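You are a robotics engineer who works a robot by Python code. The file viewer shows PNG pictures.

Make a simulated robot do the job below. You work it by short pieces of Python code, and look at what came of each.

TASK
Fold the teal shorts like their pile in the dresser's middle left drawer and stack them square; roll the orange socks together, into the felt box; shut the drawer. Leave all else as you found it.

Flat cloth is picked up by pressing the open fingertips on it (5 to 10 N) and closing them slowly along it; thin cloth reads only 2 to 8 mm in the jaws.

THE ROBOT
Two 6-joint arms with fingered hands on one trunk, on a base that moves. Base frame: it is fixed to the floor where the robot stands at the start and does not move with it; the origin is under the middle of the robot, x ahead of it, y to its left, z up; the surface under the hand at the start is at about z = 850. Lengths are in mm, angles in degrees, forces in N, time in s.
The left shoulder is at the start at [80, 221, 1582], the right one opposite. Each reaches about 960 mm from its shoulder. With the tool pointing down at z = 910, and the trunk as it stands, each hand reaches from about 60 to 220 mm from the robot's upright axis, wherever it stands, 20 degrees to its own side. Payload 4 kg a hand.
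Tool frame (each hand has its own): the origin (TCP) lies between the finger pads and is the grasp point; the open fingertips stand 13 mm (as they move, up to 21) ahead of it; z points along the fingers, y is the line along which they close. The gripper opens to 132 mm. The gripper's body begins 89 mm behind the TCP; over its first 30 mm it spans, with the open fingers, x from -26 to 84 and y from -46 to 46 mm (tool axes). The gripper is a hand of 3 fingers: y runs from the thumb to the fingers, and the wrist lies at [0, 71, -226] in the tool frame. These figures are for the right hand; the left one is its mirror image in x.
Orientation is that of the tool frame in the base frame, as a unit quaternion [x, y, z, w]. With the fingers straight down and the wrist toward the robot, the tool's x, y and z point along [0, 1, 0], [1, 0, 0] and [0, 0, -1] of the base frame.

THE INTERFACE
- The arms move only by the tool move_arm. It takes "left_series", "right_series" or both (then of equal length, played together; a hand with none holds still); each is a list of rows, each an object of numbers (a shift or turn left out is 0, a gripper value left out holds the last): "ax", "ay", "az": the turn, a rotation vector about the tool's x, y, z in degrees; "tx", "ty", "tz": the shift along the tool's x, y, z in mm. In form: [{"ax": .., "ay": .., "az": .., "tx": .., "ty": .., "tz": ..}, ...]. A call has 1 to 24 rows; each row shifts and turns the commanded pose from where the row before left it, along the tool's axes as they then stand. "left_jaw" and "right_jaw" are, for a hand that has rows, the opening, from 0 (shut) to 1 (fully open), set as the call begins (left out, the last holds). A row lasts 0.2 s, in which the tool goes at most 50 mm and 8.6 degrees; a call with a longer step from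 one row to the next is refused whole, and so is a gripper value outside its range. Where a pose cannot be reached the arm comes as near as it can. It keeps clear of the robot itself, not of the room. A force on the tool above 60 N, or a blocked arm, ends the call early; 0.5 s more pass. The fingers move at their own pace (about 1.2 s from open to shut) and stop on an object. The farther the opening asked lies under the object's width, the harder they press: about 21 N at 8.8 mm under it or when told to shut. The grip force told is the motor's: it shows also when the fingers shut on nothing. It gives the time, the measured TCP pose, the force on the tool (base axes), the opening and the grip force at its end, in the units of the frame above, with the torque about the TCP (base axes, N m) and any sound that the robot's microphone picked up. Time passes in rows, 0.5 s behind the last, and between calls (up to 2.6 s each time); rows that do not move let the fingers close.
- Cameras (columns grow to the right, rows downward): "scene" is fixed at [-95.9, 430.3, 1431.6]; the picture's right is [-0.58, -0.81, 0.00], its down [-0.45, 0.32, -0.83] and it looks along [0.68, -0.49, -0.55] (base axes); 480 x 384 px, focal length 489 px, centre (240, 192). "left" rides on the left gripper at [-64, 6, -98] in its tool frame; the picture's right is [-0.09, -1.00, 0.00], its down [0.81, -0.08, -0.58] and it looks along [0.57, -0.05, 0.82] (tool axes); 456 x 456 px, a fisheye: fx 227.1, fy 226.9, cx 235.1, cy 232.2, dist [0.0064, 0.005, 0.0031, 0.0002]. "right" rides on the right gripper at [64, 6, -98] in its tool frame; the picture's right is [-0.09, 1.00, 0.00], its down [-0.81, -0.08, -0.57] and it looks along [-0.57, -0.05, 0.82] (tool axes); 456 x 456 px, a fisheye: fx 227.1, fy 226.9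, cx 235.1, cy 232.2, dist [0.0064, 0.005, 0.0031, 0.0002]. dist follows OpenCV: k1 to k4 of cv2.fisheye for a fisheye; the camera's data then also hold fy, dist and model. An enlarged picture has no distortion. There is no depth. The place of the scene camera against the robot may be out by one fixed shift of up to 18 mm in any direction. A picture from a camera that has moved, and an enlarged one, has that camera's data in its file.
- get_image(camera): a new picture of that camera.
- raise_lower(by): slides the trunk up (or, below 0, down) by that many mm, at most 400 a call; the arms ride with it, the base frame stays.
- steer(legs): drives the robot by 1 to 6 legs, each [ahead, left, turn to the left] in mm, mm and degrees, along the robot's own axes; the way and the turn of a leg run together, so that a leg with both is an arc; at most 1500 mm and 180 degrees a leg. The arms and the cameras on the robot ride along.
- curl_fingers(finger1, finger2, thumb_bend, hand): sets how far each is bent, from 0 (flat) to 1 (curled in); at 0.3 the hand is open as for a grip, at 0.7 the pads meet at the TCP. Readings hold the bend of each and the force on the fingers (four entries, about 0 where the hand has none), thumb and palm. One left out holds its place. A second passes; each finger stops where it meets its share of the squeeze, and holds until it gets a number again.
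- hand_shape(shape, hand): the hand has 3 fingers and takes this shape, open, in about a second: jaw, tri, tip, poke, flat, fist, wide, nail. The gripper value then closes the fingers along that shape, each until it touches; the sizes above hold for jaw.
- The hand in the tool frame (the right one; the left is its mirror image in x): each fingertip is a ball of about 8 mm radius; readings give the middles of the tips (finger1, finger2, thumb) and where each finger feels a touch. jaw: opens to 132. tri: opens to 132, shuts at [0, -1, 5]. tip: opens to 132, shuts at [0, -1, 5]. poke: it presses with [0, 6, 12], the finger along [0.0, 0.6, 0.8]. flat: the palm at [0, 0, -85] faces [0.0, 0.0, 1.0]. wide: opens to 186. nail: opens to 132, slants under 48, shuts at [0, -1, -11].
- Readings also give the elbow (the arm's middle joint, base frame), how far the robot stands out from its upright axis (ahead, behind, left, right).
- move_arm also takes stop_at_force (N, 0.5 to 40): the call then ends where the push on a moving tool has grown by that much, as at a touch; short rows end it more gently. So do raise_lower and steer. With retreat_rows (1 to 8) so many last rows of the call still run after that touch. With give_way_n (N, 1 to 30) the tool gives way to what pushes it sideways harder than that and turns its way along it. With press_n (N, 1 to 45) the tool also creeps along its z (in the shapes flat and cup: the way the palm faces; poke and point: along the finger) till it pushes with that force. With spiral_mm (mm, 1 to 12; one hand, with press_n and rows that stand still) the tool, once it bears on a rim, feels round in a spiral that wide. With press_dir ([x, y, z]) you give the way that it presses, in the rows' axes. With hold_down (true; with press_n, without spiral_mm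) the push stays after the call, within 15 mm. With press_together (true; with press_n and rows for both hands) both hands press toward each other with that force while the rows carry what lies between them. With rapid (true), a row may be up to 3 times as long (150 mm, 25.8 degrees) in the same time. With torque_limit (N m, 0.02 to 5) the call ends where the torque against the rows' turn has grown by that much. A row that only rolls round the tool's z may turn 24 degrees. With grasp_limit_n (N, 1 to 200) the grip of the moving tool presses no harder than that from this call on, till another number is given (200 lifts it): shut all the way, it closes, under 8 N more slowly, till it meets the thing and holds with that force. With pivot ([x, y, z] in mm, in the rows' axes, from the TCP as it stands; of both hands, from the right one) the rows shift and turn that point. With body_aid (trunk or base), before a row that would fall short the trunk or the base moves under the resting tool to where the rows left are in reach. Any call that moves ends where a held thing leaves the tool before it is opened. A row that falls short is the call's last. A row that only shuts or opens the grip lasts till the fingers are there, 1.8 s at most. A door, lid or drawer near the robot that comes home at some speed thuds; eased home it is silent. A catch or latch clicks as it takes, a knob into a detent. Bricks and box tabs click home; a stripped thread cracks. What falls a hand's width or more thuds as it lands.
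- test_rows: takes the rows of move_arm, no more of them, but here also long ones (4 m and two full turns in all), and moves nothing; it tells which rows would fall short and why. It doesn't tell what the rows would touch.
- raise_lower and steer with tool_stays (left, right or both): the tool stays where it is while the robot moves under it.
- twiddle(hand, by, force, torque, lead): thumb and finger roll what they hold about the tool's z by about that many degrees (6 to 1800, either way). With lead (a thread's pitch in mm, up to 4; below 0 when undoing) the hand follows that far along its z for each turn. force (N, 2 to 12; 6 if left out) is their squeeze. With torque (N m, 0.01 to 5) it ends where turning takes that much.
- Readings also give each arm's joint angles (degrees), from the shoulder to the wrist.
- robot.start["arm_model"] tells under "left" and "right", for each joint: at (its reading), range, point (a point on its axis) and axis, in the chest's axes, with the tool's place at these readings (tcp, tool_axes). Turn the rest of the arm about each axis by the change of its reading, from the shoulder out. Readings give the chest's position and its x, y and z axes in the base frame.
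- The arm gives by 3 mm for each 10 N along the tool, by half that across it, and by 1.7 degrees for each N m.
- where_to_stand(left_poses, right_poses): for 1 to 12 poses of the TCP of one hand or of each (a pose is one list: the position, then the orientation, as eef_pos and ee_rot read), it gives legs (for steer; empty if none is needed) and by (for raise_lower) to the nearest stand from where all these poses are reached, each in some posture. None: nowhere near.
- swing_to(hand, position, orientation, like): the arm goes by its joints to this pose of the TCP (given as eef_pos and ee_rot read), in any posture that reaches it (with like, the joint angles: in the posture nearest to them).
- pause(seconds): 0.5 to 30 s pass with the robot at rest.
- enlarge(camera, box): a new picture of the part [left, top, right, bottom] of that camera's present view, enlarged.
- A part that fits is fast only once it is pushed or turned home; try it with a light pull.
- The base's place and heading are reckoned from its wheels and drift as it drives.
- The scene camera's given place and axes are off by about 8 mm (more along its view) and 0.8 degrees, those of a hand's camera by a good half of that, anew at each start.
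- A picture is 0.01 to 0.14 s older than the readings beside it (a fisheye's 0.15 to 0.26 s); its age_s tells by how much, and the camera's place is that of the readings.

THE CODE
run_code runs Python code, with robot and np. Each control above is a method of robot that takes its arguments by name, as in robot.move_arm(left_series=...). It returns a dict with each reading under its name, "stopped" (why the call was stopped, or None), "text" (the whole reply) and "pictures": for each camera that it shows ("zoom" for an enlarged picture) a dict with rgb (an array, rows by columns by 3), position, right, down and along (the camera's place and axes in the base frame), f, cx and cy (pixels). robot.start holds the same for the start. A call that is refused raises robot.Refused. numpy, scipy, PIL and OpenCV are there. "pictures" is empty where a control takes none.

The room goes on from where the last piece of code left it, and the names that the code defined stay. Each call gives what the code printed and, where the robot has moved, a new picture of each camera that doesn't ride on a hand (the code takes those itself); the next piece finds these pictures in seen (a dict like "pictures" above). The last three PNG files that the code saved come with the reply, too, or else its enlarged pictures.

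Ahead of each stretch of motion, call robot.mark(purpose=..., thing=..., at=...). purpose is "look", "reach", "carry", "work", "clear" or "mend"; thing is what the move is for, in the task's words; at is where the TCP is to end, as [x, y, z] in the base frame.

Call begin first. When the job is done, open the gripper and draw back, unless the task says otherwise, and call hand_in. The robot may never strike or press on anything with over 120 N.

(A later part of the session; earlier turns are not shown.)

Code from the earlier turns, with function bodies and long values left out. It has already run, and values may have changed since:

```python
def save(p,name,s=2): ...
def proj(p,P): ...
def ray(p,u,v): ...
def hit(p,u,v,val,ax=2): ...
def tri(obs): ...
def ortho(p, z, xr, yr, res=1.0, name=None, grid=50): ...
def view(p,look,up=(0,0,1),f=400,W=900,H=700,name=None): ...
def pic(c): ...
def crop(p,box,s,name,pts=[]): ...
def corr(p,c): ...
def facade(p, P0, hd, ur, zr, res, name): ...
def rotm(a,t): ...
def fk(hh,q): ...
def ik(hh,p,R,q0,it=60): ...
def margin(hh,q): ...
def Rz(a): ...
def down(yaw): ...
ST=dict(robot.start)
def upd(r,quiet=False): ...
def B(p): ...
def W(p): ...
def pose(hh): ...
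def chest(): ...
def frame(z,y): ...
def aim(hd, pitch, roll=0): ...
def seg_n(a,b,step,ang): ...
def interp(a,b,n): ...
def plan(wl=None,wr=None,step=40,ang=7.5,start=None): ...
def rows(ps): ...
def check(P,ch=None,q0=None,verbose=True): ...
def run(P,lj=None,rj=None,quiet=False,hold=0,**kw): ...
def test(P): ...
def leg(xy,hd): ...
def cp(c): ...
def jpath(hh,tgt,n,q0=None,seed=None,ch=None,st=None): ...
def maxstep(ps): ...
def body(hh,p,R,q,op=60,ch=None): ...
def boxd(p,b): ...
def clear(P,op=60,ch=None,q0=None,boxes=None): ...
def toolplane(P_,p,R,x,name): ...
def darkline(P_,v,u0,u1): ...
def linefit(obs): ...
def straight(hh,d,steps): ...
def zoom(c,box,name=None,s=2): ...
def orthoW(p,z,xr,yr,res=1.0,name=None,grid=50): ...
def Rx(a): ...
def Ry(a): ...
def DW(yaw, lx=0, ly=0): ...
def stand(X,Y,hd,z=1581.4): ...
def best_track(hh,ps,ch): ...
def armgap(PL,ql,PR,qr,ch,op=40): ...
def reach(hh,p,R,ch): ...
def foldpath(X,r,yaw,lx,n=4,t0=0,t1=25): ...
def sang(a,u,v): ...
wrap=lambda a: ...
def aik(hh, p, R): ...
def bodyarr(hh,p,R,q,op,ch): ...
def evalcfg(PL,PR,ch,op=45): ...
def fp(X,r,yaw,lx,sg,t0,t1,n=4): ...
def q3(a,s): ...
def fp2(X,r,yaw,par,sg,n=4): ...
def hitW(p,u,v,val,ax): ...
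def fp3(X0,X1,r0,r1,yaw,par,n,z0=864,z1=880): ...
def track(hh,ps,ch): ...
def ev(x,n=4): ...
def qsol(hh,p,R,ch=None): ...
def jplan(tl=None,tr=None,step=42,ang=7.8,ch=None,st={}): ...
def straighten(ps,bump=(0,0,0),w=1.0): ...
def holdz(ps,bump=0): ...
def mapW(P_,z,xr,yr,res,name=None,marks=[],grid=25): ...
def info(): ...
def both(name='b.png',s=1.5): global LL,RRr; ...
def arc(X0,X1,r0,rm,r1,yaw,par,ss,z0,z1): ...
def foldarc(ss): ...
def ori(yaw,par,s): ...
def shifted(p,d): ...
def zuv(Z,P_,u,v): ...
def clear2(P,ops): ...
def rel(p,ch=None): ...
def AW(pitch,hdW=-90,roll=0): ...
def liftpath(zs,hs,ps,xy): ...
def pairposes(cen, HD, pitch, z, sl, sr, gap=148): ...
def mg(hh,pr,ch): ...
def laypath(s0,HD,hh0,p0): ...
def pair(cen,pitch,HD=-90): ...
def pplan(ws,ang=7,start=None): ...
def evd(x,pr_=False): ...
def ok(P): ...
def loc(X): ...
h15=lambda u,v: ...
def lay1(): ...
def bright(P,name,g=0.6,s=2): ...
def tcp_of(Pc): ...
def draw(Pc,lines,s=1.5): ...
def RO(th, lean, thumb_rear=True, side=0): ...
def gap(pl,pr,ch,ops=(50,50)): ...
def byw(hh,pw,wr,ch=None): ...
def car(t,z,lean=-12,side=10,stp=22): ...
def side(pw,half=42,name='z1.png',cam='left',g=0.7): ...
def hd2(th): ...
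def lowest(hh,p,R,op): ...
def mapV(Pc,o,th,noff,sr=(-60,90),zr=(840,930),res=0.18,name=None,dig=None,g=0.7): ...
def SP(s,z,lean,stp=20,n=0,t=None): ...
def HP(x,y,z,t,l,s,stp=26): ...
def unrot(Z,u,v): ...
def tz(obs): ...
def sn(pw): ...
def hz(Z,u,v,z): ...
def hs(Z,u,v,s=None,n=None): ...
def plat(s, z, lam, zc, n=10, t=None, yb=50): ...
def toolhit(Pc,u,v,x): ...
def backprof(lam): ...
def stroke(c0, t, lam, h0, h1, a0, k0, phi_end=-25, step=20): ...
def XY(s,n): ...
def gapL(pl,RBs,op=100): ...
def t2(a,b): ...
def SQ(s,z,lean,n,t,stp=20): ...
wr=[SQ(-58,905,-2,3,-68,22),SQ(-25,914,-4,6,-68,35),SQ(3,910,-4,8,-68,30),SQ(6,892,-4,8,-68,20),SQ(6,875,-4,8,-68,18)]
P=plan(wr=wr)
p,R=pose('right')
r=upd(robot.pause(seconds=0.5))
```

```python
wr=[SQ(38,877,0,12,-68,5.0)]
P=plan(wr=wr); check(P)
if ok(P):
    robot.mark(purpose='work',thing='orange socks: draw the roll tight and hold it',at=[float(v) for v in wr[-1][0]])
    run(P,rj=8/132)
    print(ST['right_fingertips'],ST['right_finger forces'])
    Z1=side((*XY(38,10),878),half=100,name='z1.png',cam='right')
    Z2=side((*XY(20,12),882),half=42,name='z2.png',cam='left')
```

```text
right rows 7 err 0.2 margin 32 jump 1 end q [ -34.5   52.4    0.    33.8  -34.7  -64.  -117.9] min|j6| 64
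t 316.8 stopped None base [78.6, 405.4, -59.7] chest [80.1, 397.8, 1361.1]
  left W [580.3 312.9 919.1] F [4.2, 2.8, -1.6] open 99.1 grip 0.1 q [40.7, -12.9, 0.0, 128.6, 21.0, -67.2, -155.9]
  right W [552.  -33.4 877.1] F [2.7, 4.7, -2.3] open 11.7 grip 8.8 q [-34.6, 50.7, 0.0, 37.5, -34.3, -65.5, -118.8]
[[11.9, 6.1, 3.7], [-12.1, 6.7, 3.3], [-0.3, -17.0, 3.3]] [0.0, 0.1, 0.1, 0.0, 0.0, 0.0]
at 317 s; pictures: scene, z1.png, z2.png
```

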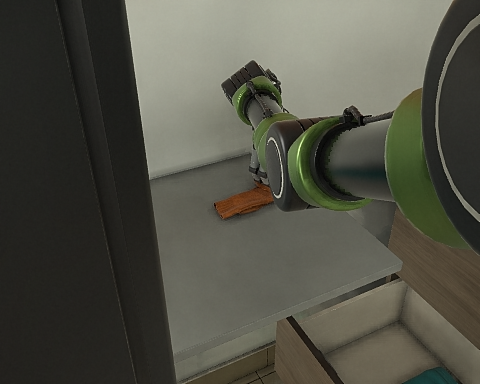

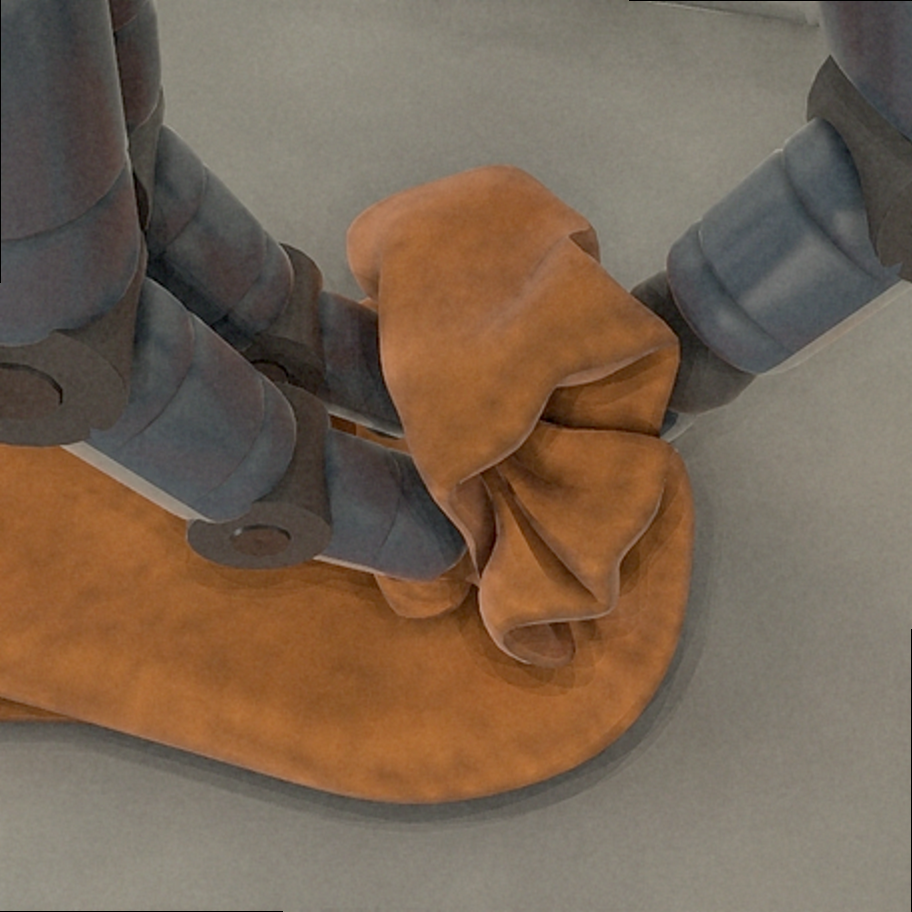

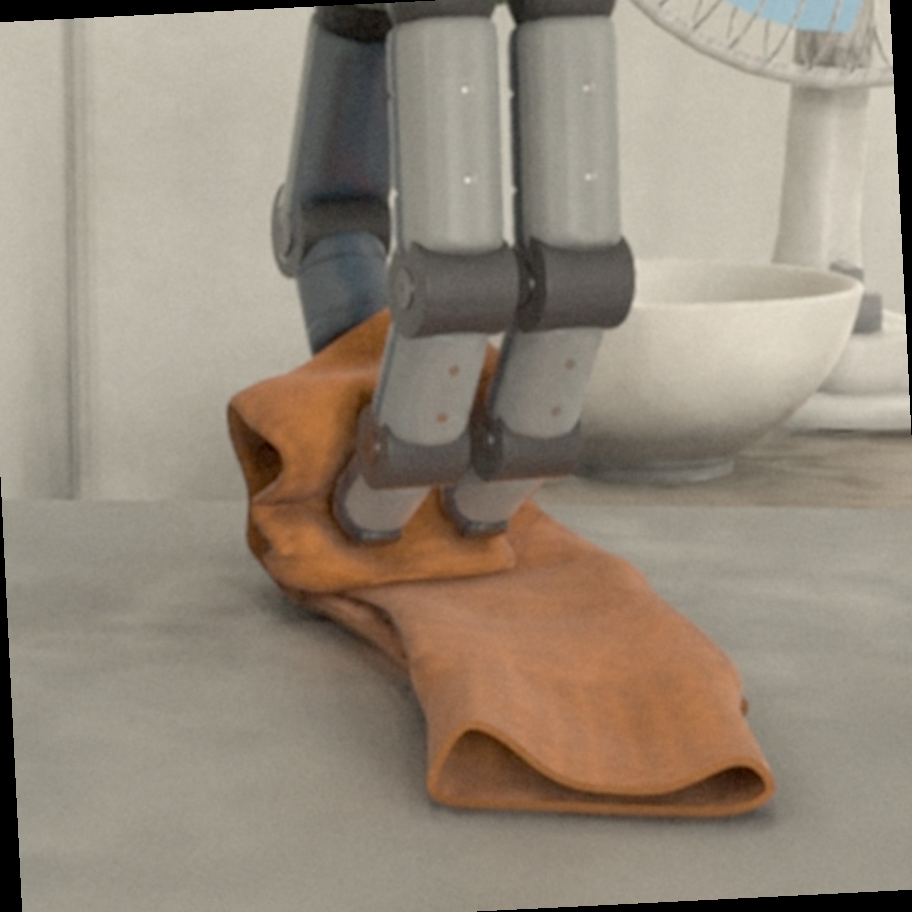

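```python
print('cuff',hz(Z2,432,797,852),hz(Z2,770,797,852),'s2 cuff near',hz(Z2,745,708,853),'far edge',hz(Z2,408,660,853),hz(Z2,300,603,852),'near edge',[hz(Z1,*uv,857) for uv in ((0,697),(200,752),(430,802),(620,730))],'s1 toe',hz(Z1,540,665,862))
wr=[SQ(33,886,22,11,-69,20),SQ(23,893,52,8,-70,20),SQ(16,889,42,6,-71,20),SQ(10,881,20,5,-72,20)]
P=plan(wr=wr); check(P); print([round(lowest('right',*x,6)) for x in P['right']])
if ok(P):
    robot.mark(purpose='work',thing='orange socks: roll them up',at=[float(v) for v in wr[-1][0]])
    run(P)
    print(ST['right_fingertips'],ST['right_finger forces'])
    Z1=side((*XY(18,5),878),half=100,name='z1.png',cam='right')
    Z2=side((*XY(5,8),882),half=42,name='z2.png',cam='left')
```

```text
cuff [-85.  44. 852.] [-94.  -7. 852.] s2 cuff near [-52. -22. 853.] far edge [-13.  26. 853.] [ 36.  34. 852.] near edge [array([-21., -19., 857.]), array([  7., -25., 857.]), array([ 37., -30., 857.]), array([ 62., -21., 857.])] s1 toe [ 51. -14. 862.]
  right rows 13 err 0.3 margin 41 jump 9 end q [ -42.5   39.1    0.    53.   -56.7  -69.5 -105.1] min|j6| 64
[14, 16, 17, 19, 20, 20, 21, 21, 19, 20, 20, 18, 16, 15]
t 320.4 stopped None base [78.6, 405.4, -59.7] chest [79.9, 398.3, 1361.1]
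  left W [580.2 313.  919.1] F [4.6, 2.6, -1.4] open 99.1 grip 0.0 q [40.7, -12.8, 0.0, 128.5, 21.0, -67.2, -155.9]
  right W [537.5  -7.8 880.9] F [3.4, 4.4, -1.6] open 8.5 grip 3.2 q [-42.7, 38.4, 0.0, 54.5, -56.7, -70.2, -105.7]
[[12.6, 6.1, 5.3], [-12.2, 6.0, 5.8], [-0.3, -17.0, 3.3]] [0.0, 0.0, 0.0, 0.0, 0.0, 0.0]
at 321 s; pictures: scene, z1.png, z2.png
```

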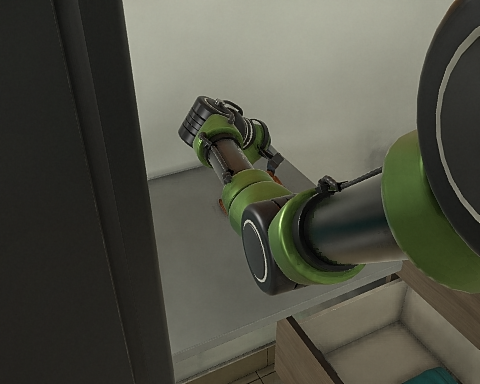

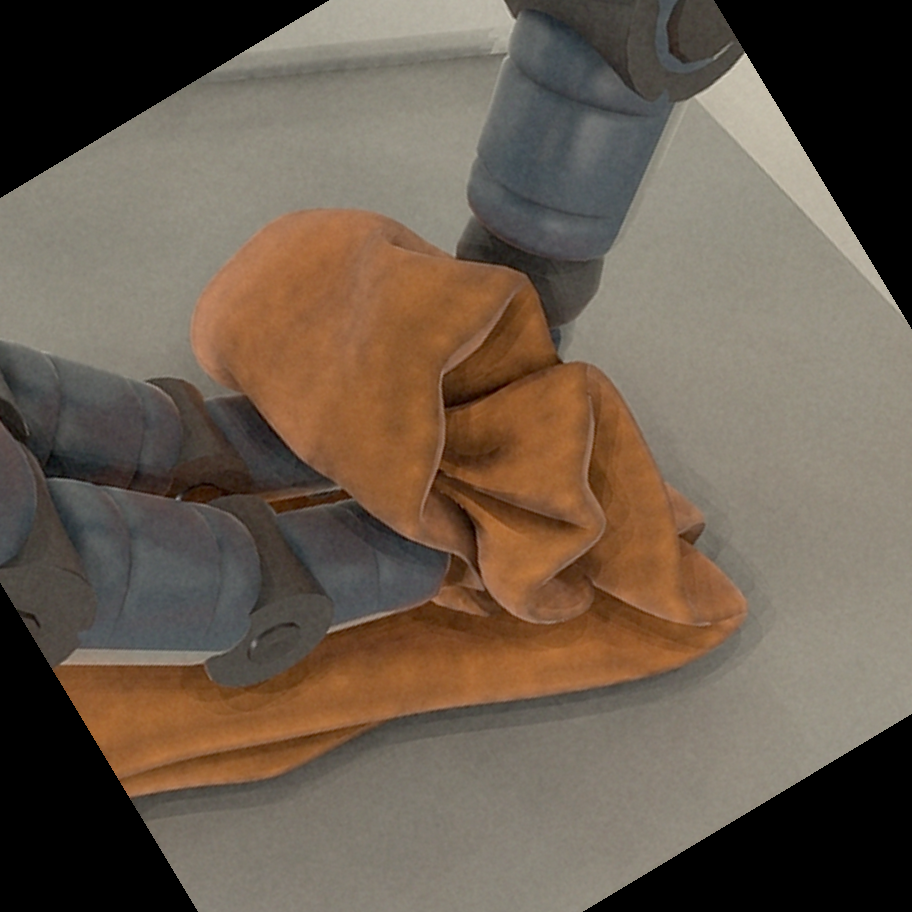

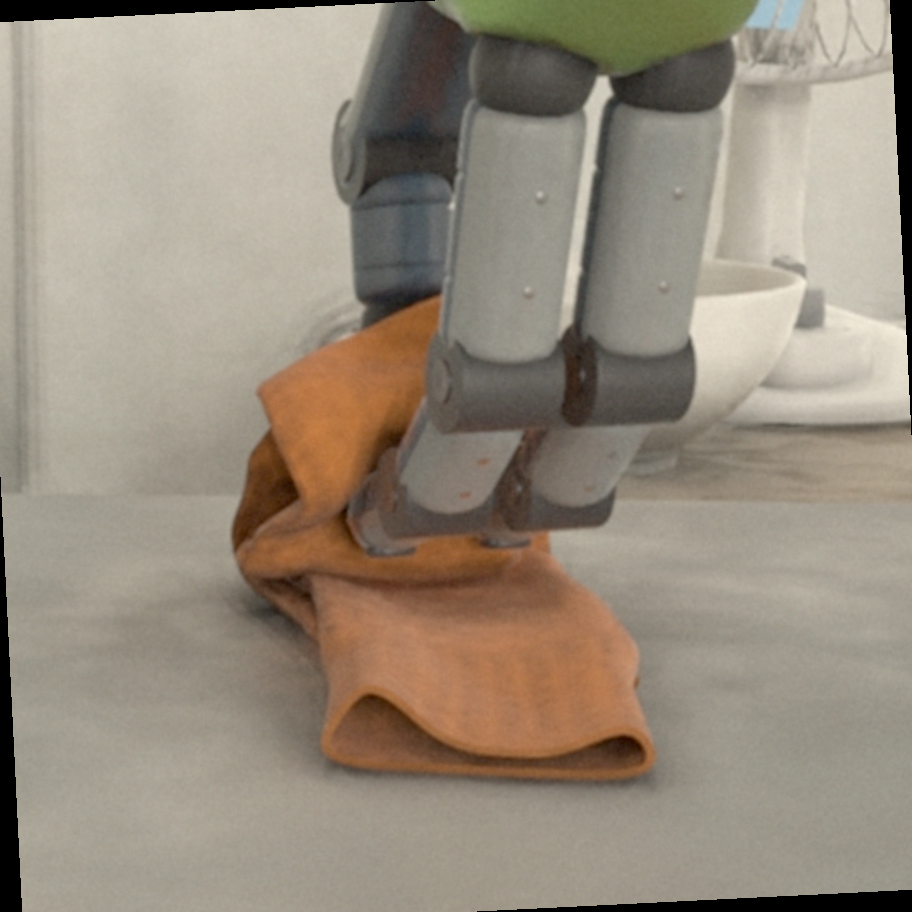

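```python
wr=[SQ(-6,886,12,7,-74,16),SQ(-25,891,6,9,-76,19)]
P=plan(wr=wr); check(P)
for x in P['right']: print([sn(W(x[0]+x[1]@np.array(v))) for v in ((0,43,5),(0,-44,4))])
if ok(P):
    robot.mark(purpose='work',thing='orange socks: roll them up',at=[float(v) for v in wr[-1][0]])
    run(P,rj=70/132)
    print(ST['right_fingertips'],ST['right_finger forces'])
    Z1=side((*XY(8,8),875),half=105,name='z1.png',cam='right')
    Z2=side((*XY(0,10),880),half=42,name='z2.png',cam='left')
```

```text
right rows 4 err 0.1 margin 37 jump 4 end q [ -41.7   42.9    0.    52.7  -42.8  -78.4 -109.6] min|j6| 70
[array([-29.,   3., 862.]), array([ 52.,   7., 892.])]
[array([-38.,   5., 867.]), array([ 45.,   8., 892.])]
[array([-47.,   6., 872.]), array([ 38.,   8., 891.])]
[array([-57.,   8., 877.]), array([ 29.,   8., 891.])]
[array([-67.,  10., 882.]), array([ 19.,   8., 892.])]
t 322.0 stopped None base [78.6, 405.4, -59.7] chest [80.2, 398.1, 1361.1]
  left W [580.4 312.8 919. ] F [4.5, 2.7, -1.0] open 99.1 grip 0.1 q [40.7, -12.8, 0.0, 128.6, 20.9, -67.2, -155.9]
  right W [531.7  26.3 891.2] F [2.9, 4.3, -2.2] open 69.7 grip 0.0 q [-41.9, 41.8, 0.0, 55.0, -43.0, -79.3, -110.2]
[[11.6, 43.3, 6.1], [-13.3, 42.9, 5.3], [0.7, -43.8, 3.9]] [0.0, 0.1, 0.1, 0.0, 0.0, 0.0]
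at 322 s; pictures: scene, z1.png, z2.png
```

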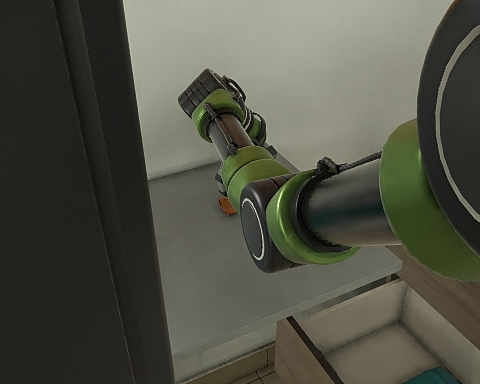

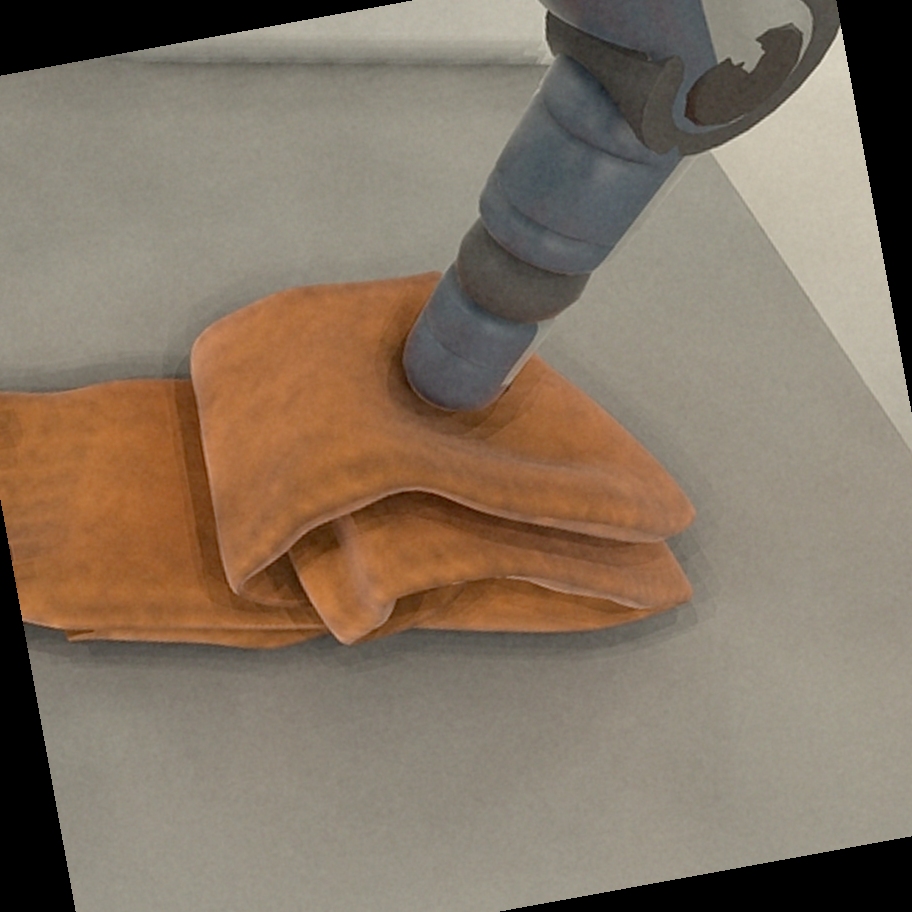

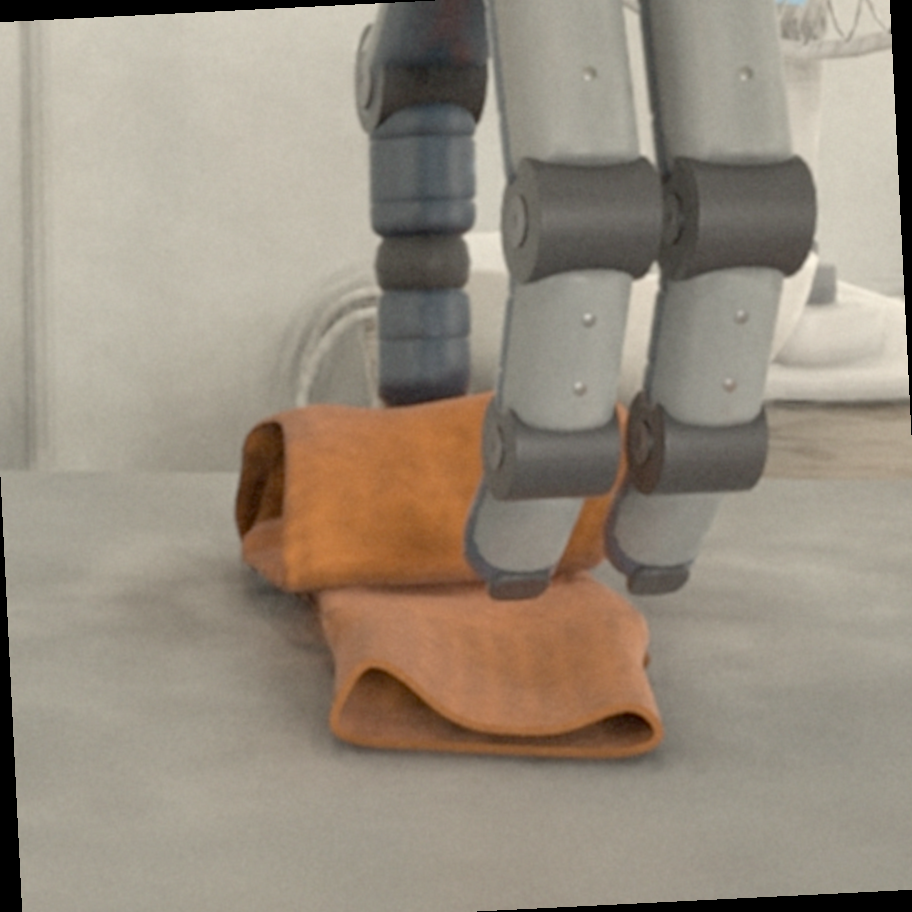

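```python
print('front near',[hz(Z1,235,590,z) for z in (864,870)],'front far',[hz(Z1,193,355,z) for z in (866,876)],t2((197,345),(285,560)),t2((290,290),(285,420)))
print('rear near s2',[hz(Z1,693,515,z) for z in (860,868)],'s1',[hz(Z1,690,595,z) for z in (856,864)],'rear far',[hz(Z1,440,272,z) for z in (868,876,884)],[hz(Z1,540,355,z) for z in (868,876)])
print('s1 toe',[hz(Z1,345,642,z) for z in (860,868)],'s2 cuff near',hz(Z1,68,640,852),'strand near',hz(Z1,560,632,855))
print('cuff',hz(Z2,335,738,852),hz(Z2,660,745,852),'far edge',hz(Z1,120,380,858),hz(Z1,0,392,858))
print('far inner',[hz(Z2,243,555,z) for z in (858,862)])
Z3=side((*XY(-25,12),865),half=165,name='z3.png',cam='right')
Z4=side((*XY(5,40),872),half=20,name='z4.png',cam='left',g=0.55)
```

```text
front near [array([-23., -11., 864.]), array([-24., -13., 870.])] front far [array([-17.,  42., 866.]), array([-19.,  34., 876.])] (array([-16.,  42., 868.]), array([0.6, 0.6])) (array([  1.,  37., 888.]), array([1.4, 1.4]))
rear near s2 [array([ 68., -17., 860.]), array([ 61., -20., 868.])] s1 [array([ 60., -30., 856.]), array([ 54., -32., 864.])] rear far [array([ 44.,  50., 868.]), array([ 39.,  43., 876.]), array([ 33.,  36., 884.])] [array([ 54.,  21., 868.]), array([ 47.,  16., 876.])]
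s1 toe [array([ -7., -23., 860.]), array([ -9., -25., 868.])] s2 cuff near [-54.  -7. 852.] strand near [ 33. -30. 855.]
cuff [-70.  48. 852.] [-82.  -1. 852.] far edge [-33.  45. 858.] [-59.  49. 858.]
far inner [array([ 26.,  39., 858.]), array([ 10.,  43., 862.])]
at 322 s; pictures: z3.png, z4.png
```

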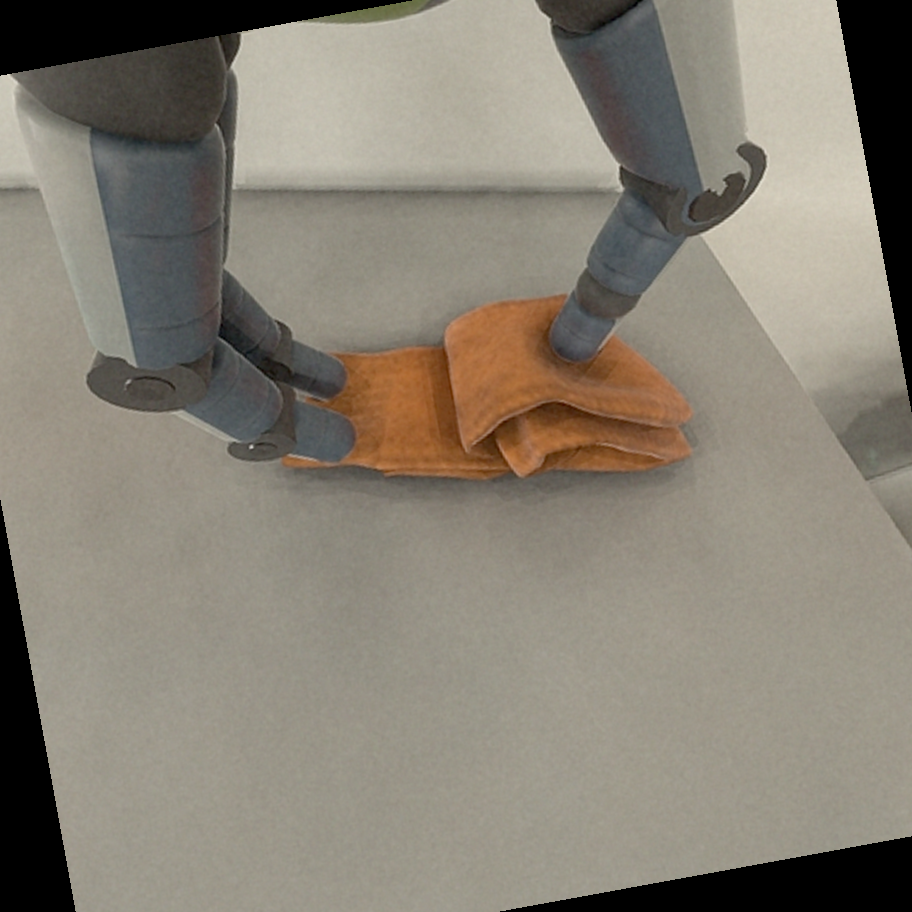

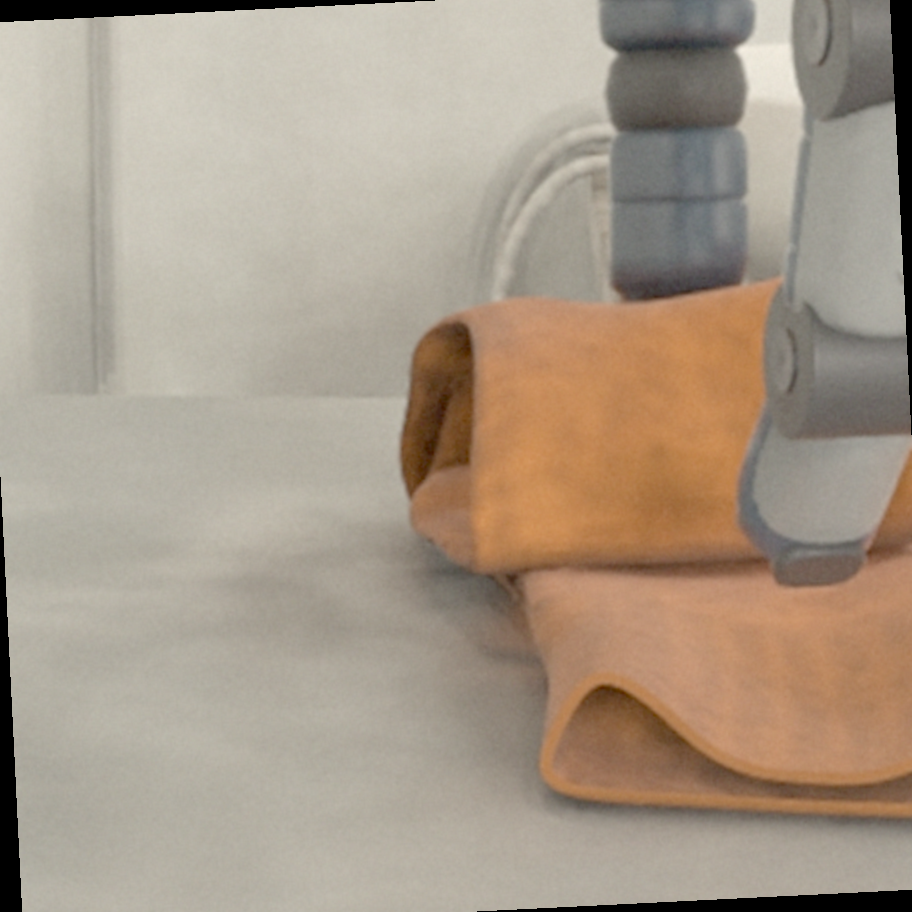

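```python
wr=[SQ(-12,908,1,9,-75,24),SQ(12,905,-3,8,-74,26),SQ(17,890,-4,8,-74,18),SQ(17,874,-4,8,-74,16)]
P=plan(wr=wr); check(P)
for x in P['right']: print([sn(W(x[0]+x[1]@np.array(v))) for v in ((0,50,5),(0,-51,4))])
if ok(P):
    robot.mark(purpose='reach',thing='orange socks: straddle the roll to draw it tight',at=[float(v) for v in wr[-1][0]])
    run(P,rj=85/132,grasp_limit_n=200)
    print(ST['right_fingertips'],ST['right_finger forces'])
    Z1=side((*XY(17,8),870),half=115,name='z1.png',cam='right')
    Z2=side((*XY(0,10),877),half=42,name='z2.png',cam='left')
```

```text
right rows 4 err 0.1 margin 32 jump 8 end q [ -35.    52.5    0.    33.9  -32.6  -69.5 -113.6] min|j6| 70
[array([-74.,   9., 881.]), array([ 26.,   8., 893.])]
[array([-62.,   9., 902.]), array([ 39.,   9., 905.])]
[array([-38.,   7., 903.]), array([ 63.,   9., 898.])]
[array([-33.,   7., 889.]), array([ 68.,   9., 882.])]
[array([-33.,   7., 873.]), array([ 68.,   9., 866.])]
t 323.4 stopped None base [78.6, 405.4, -59.7] chest [80.1, 397.7, 1361.1]
  left W [580.2 312.8 919. ] F [4.4, 2.5, -1.0] open 99.1 grip 0.1 q [40.7, -12.9, 0.0, 128.6, 21.0, -67.2, -155.9]
  right W [542.2 -14.5 874.1] F [2.9, 4.9, -2.5] open 84.6 grip 0.0 q [-35.3, 50.6, 0.0, 37.9, -32.6, -71.2, -114.2]
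[[12.1, 50.1, 6.3], [-11.5, 50.0, 4.9], [0.7, -50.8, 4.3]] [0.0, 0.0, 0.0, 0.1, 0.0, 0.0]
at 323 s; pictures: scene, z1.png, z2.png
```

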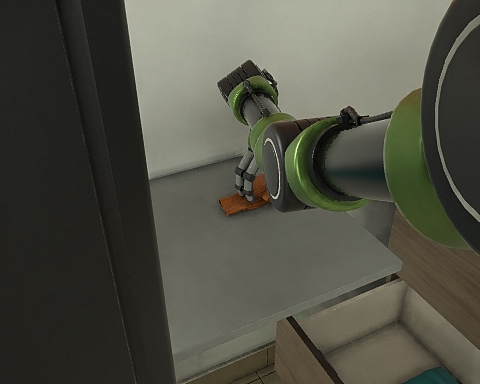

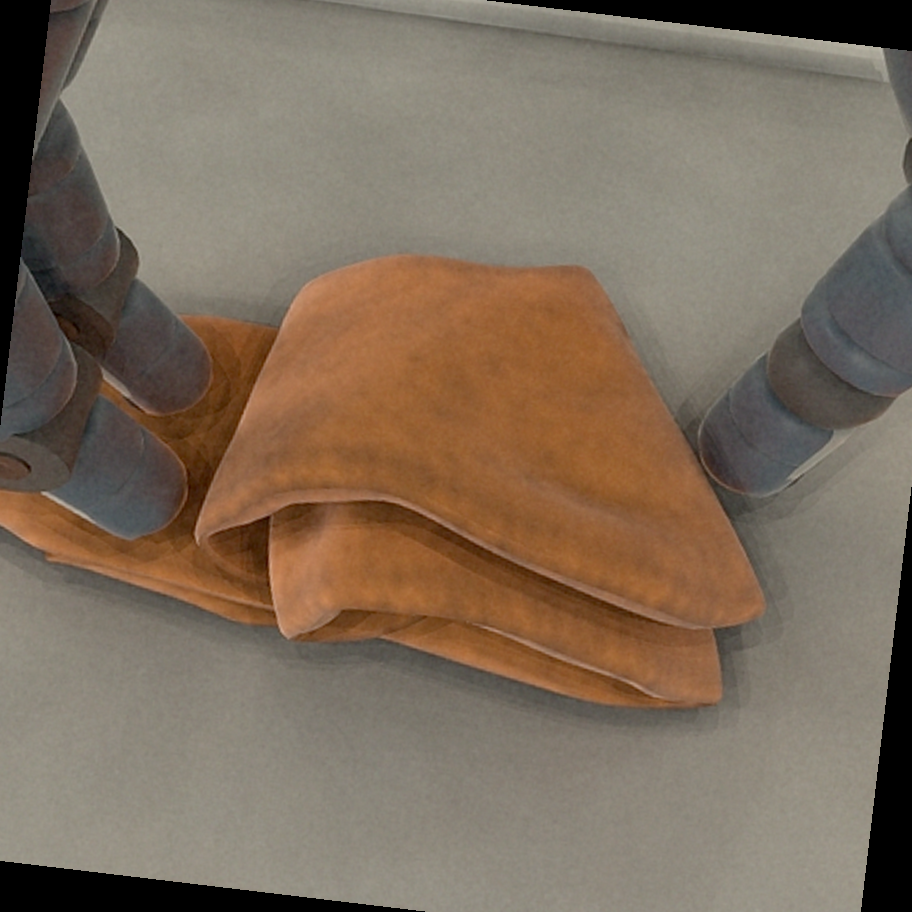

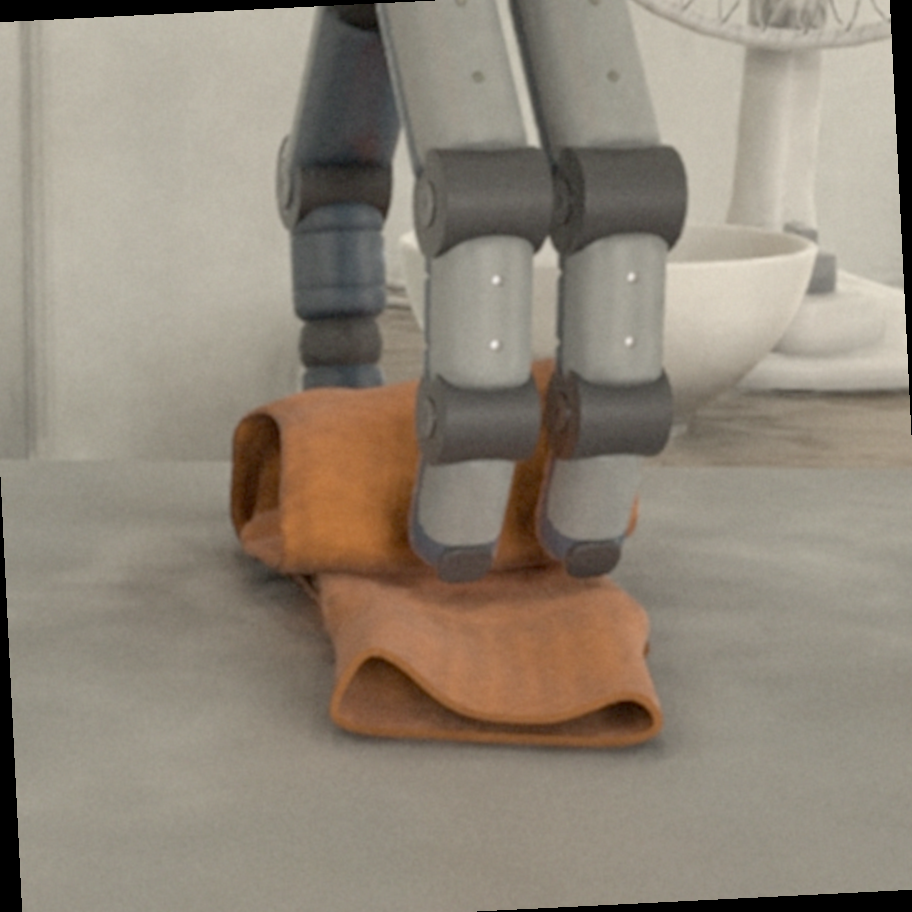

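```python
p,R=pose('right')
robot.mark(purpose='work',thing='orange socks: draw the roll tight',at=[float(v) for v in p])
r=upd(robot.curl_fingers(finger1=0.73,finger2=0.73,hand='right'))
print(r['right_fingertips'],r['right_bend'],r['right_finger forces'])
Z1=side((*XY(28,6),875),half=105,name='z1.png',cam='right')
Z2=side((*XY(5,10),880),half=42,name='z2.png',cam='left')
```

```text
t 324.8 stopped None base [78.6, 405.4, -59.7] chest [80.1, 397.8, 1361.1]
  left W [580.3 312.9 919.1] F [4.7, 2.5, -0.7] open 99.1 grip 0.0 q [40.7, -12.9, 0.0, 128.6, 21.0, -67.2, -155.9]
  right W [542.2 -14.4 874.1] F [2.8, 4.9, -2.2] open 44.6 grip 0.1 q [-35.3, 50.6, 0.0, 38.0, -32.6, -71.3, -114.2]
[[11.1, 6.3, 3.0], [-12.3, 9.4, 2.8], [0.7, -50.8, 4.3]] [0.71, 0.7, 0.44] [0.0, 0.0, 0.0, 0.1, 0.1, 0.0]
at 325 s; pictures: scene, z1.png, z2.png
```

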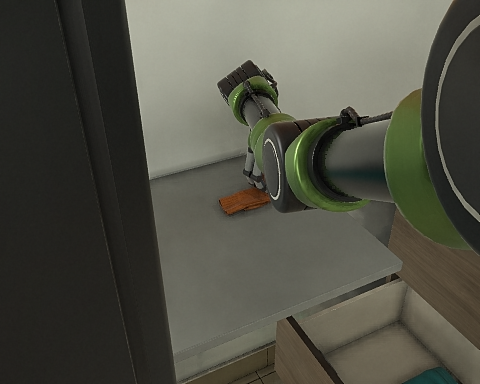

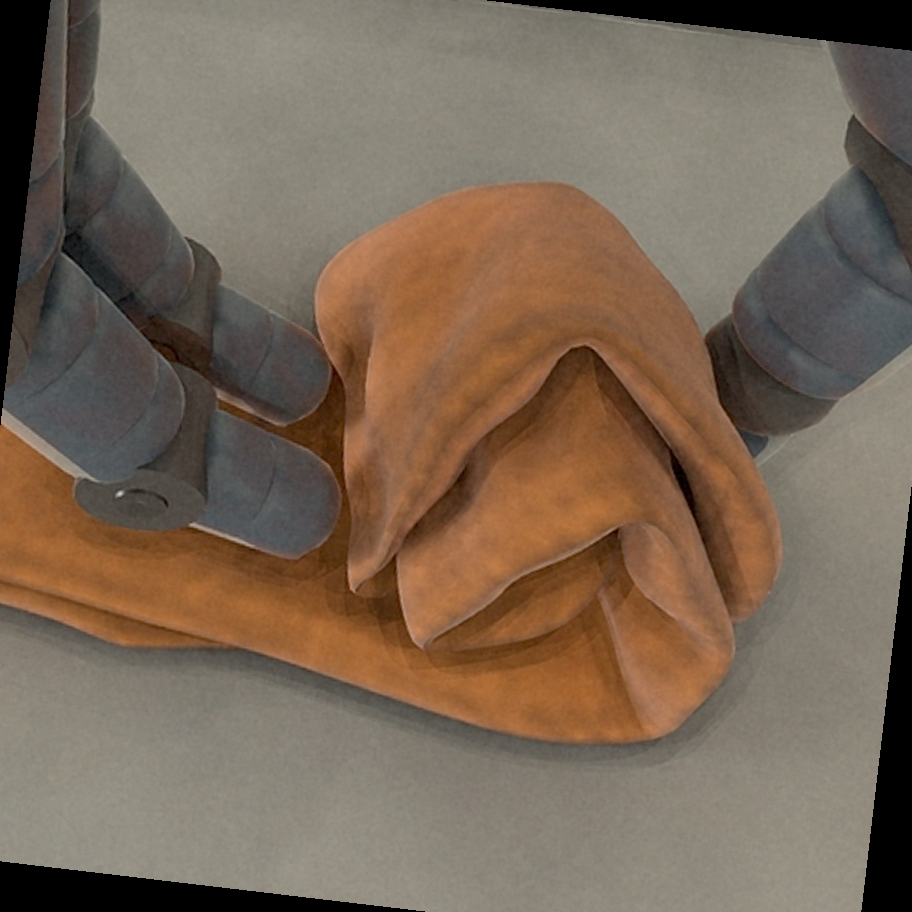

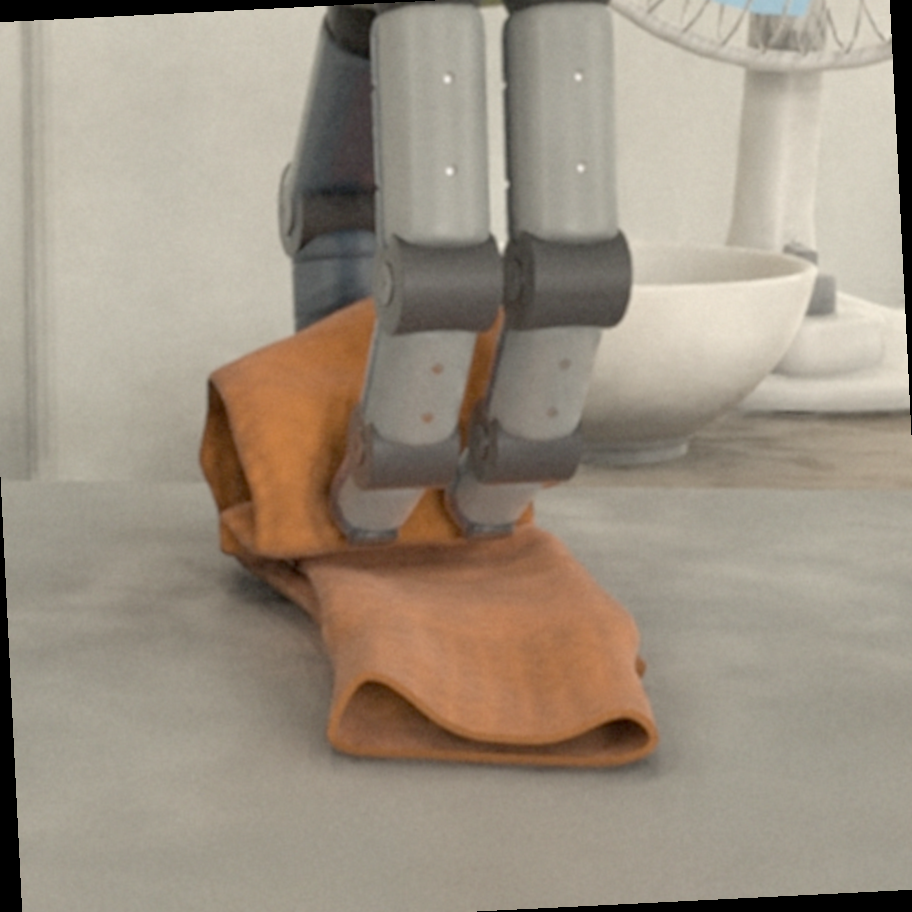

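```python
def about(pt_tool,s,n,z,lean,t,stp=20):
    R_=RO(t,lean,False); return (B([*XY(s,n),z])-R_@np.array(pt_tool,float),R_,stp)
wr=[about((0,3,2),12,8,878,21,-76)]
P=plan(wr=wr); check(P)
for x in P['right']: print([sn(W(x[0]+x[1]@np.array(v))) for v in ((0,3,2),(0,-51,4),(0,21,-12),(0,30,5))])
if ok(P):
    robot.mark(purpose='work',thing='orange socks: roll them up',at=[float(v) for v in wr[-1][0]])
    run(P,quiet=True)
    Z3=side((*XY(28,6),878),half=105,name='z3.png',cam='right')
    r=upd(robot.curl_fingers(finger1=0.57,finger2=0.57,hand='right'))
    print(r['right_fingertips'],r['right_bend'],r['right_finger forces'])
    Z1=side((*XY(24,6),878),half=105,name='z1.png',cam='right')
    Z2=side((*XY(5,10),880),half=42,name='z2.png',cam='left')
```

```text
right rows 4 err 0.1 margin 39 jump 7 end q [-42.9  42.2   0.   47.  -59.5 -71.5 -99.7] min|j6| 70
[array([ 14.,   8., 872.]), array([ 68.,   9., 867.]), array([ -3.,   8., 887.]), array([-13.,   8., 871.])]
[array([ 13.,   8., 874.]), array([ 67.,   8., 874.]), array([ -5.,   8., 887.]), array([-13.,   8., 870.])]
[array([ 13.,   8., 875.]), array([ 67.,   8., 881.]), array([ -7.,   8., 886.]), array([-13.,   8., 868.])]
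[array([ 12.,   8., 877.]), array([ 65.,   8., 888.]), array([ -9.,   8., 885.]), array([-13.,   8., 867.])]
[array([ 12.,   8., 878.]), array([ 63.,   7., 895.]), array([-10.,   8., 885.]), array([-12.,   8., 866.])]
t 328.1 stopped None base [78.6, 405.4, -59.7] chest [80.0, 398.1, 1361.1]
  left W [580.3 312.9 919.1] F [4.4, 2.8, -1.5] open 99.1 grip 0.0 q [40.7, -12.8, 0.0, 128.5, 20.9, -67.2, -155.9]
  right W [541.7 -11.5 880.6] F [2.9, 4.4, -1.6] open 67.9 grip 0.1 q [-42.9, 41.1, 0.0, 49.4, -58.9, -71.9, -100.7]
[[11.8, 30.1, 4.7], [-12.3, 31.0, 5.3], [0.0, -52.1, 4.1]] [0.56, 0.56, 0.44] [0.0, 0.0, 0.1, 0.2, 0.0, 0.1]
at 328 s; pictures: scene, z3.png, z1.png, z2.png
```

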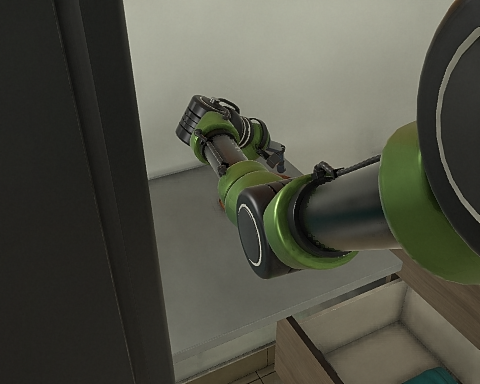

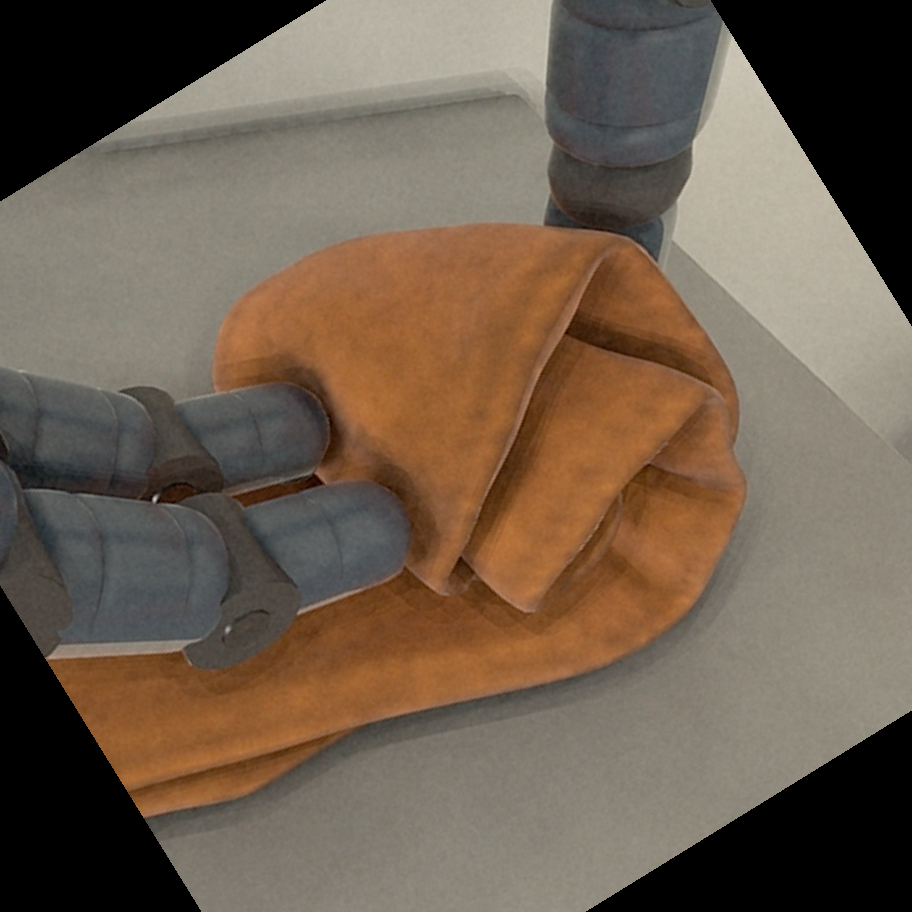

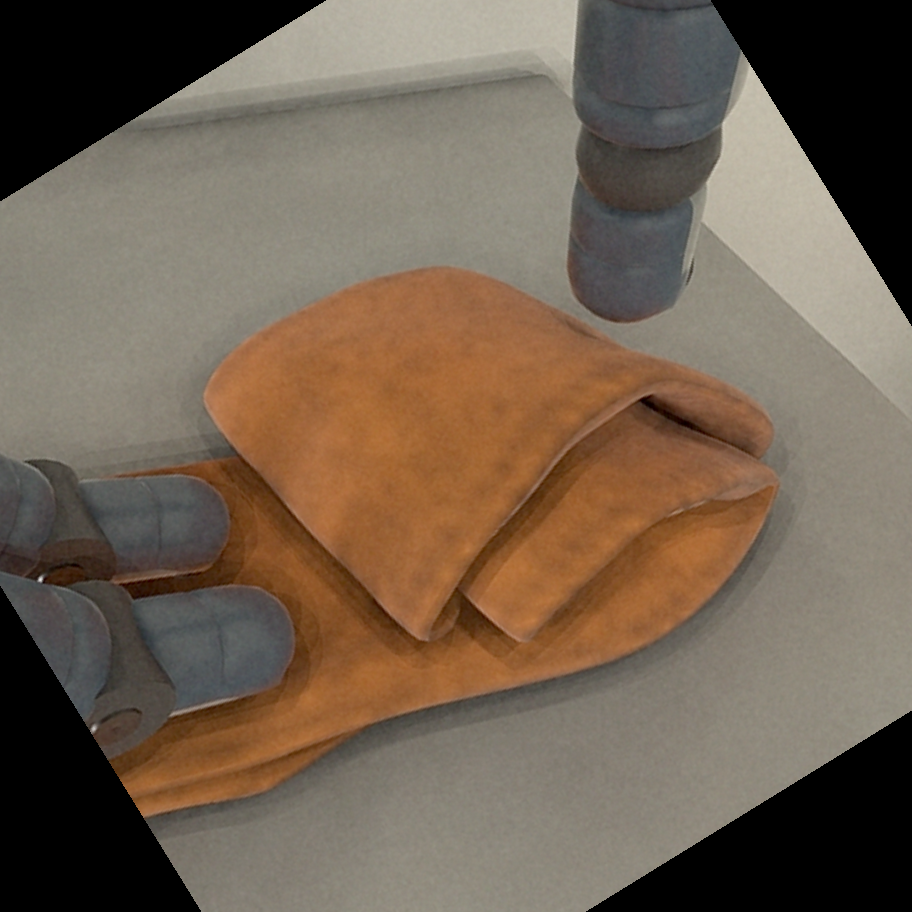

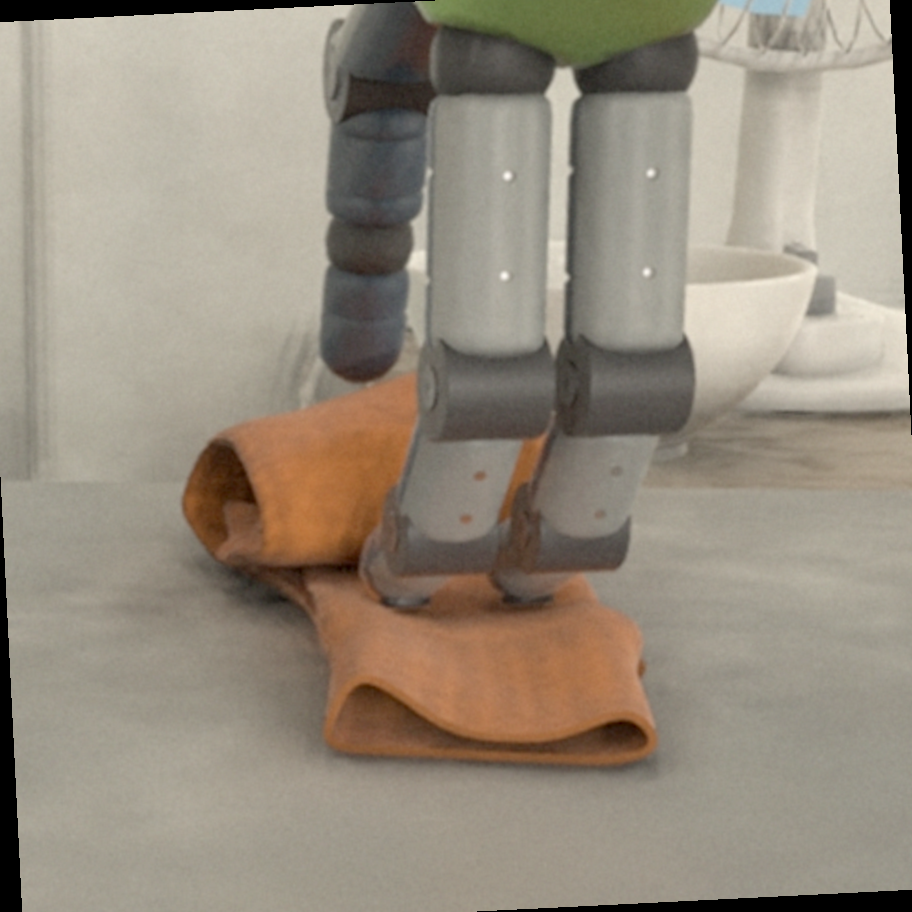

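```python
print('front near',[hz(Z1,425,640,z) for z in (862,868)],'front far',[hz(Z1,207,400,z) for z in (866,874)],t2((207,400),(262,530)))
print('rear near s2',[hz(Z1,772,435,z) for z in (858,866)],'s1',[hz(Z1,778,483,z) for z in (856,864)])
print('top far',t2((440,267),(222,437)),'top near',[hz(Z1,655,388,z) for z in (886,892,898)],'far rear',[hs(Z2,184,500,s=s) for s in (45,55,62)])
print('s1 toe',[hz(Z1,525,640,z) for z in (860,868)],'strand near',hz(Z1,600,662,855),hz(Z1,720,580,855))
print('cuff',hz(Z2,330,745,852),hz(Z2,655,750,852),'s2 cuff',hz(Z2,643,667,853))
```

```text
front near [array([ 13., -15., 862.]), array([ 10., -17., 868.])] front far [array([  5.,  44., 866.]), array([  3.,  36., 874.])] (array([  4.,  41., 870.]), array([0.3, 0.3]))
rear near s2 [array([ 96., -12., 858.]), array([ 87., -16., 866.])] s1 [array([ 89., -20., 856.]), array([ 81., -23., 864.])]
top far (array([ 52.,  38., 880.]), array([1.4, 1.4])) top near [array([ 57.,  -8., 886.]), array([ 51., -11., 892.]), array([ 45., -15., 898.])] far rear [array([ 45.,  47., 868.]), array([ 55.,  44., 865.]), array([ 62.,  43., 864.])]
s1 toe [array([ 26., -22., 860.]), array([ 22., -24., 868.])] strand near [ 36. -29. 855.] [ 64. -29. 855.]
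cuff [-68.  48. 852.] [-79.  -2. 852.] s2 cuff [-38. -17. 853.]
at 328 s; pictures: none, as the robot has not moved
```

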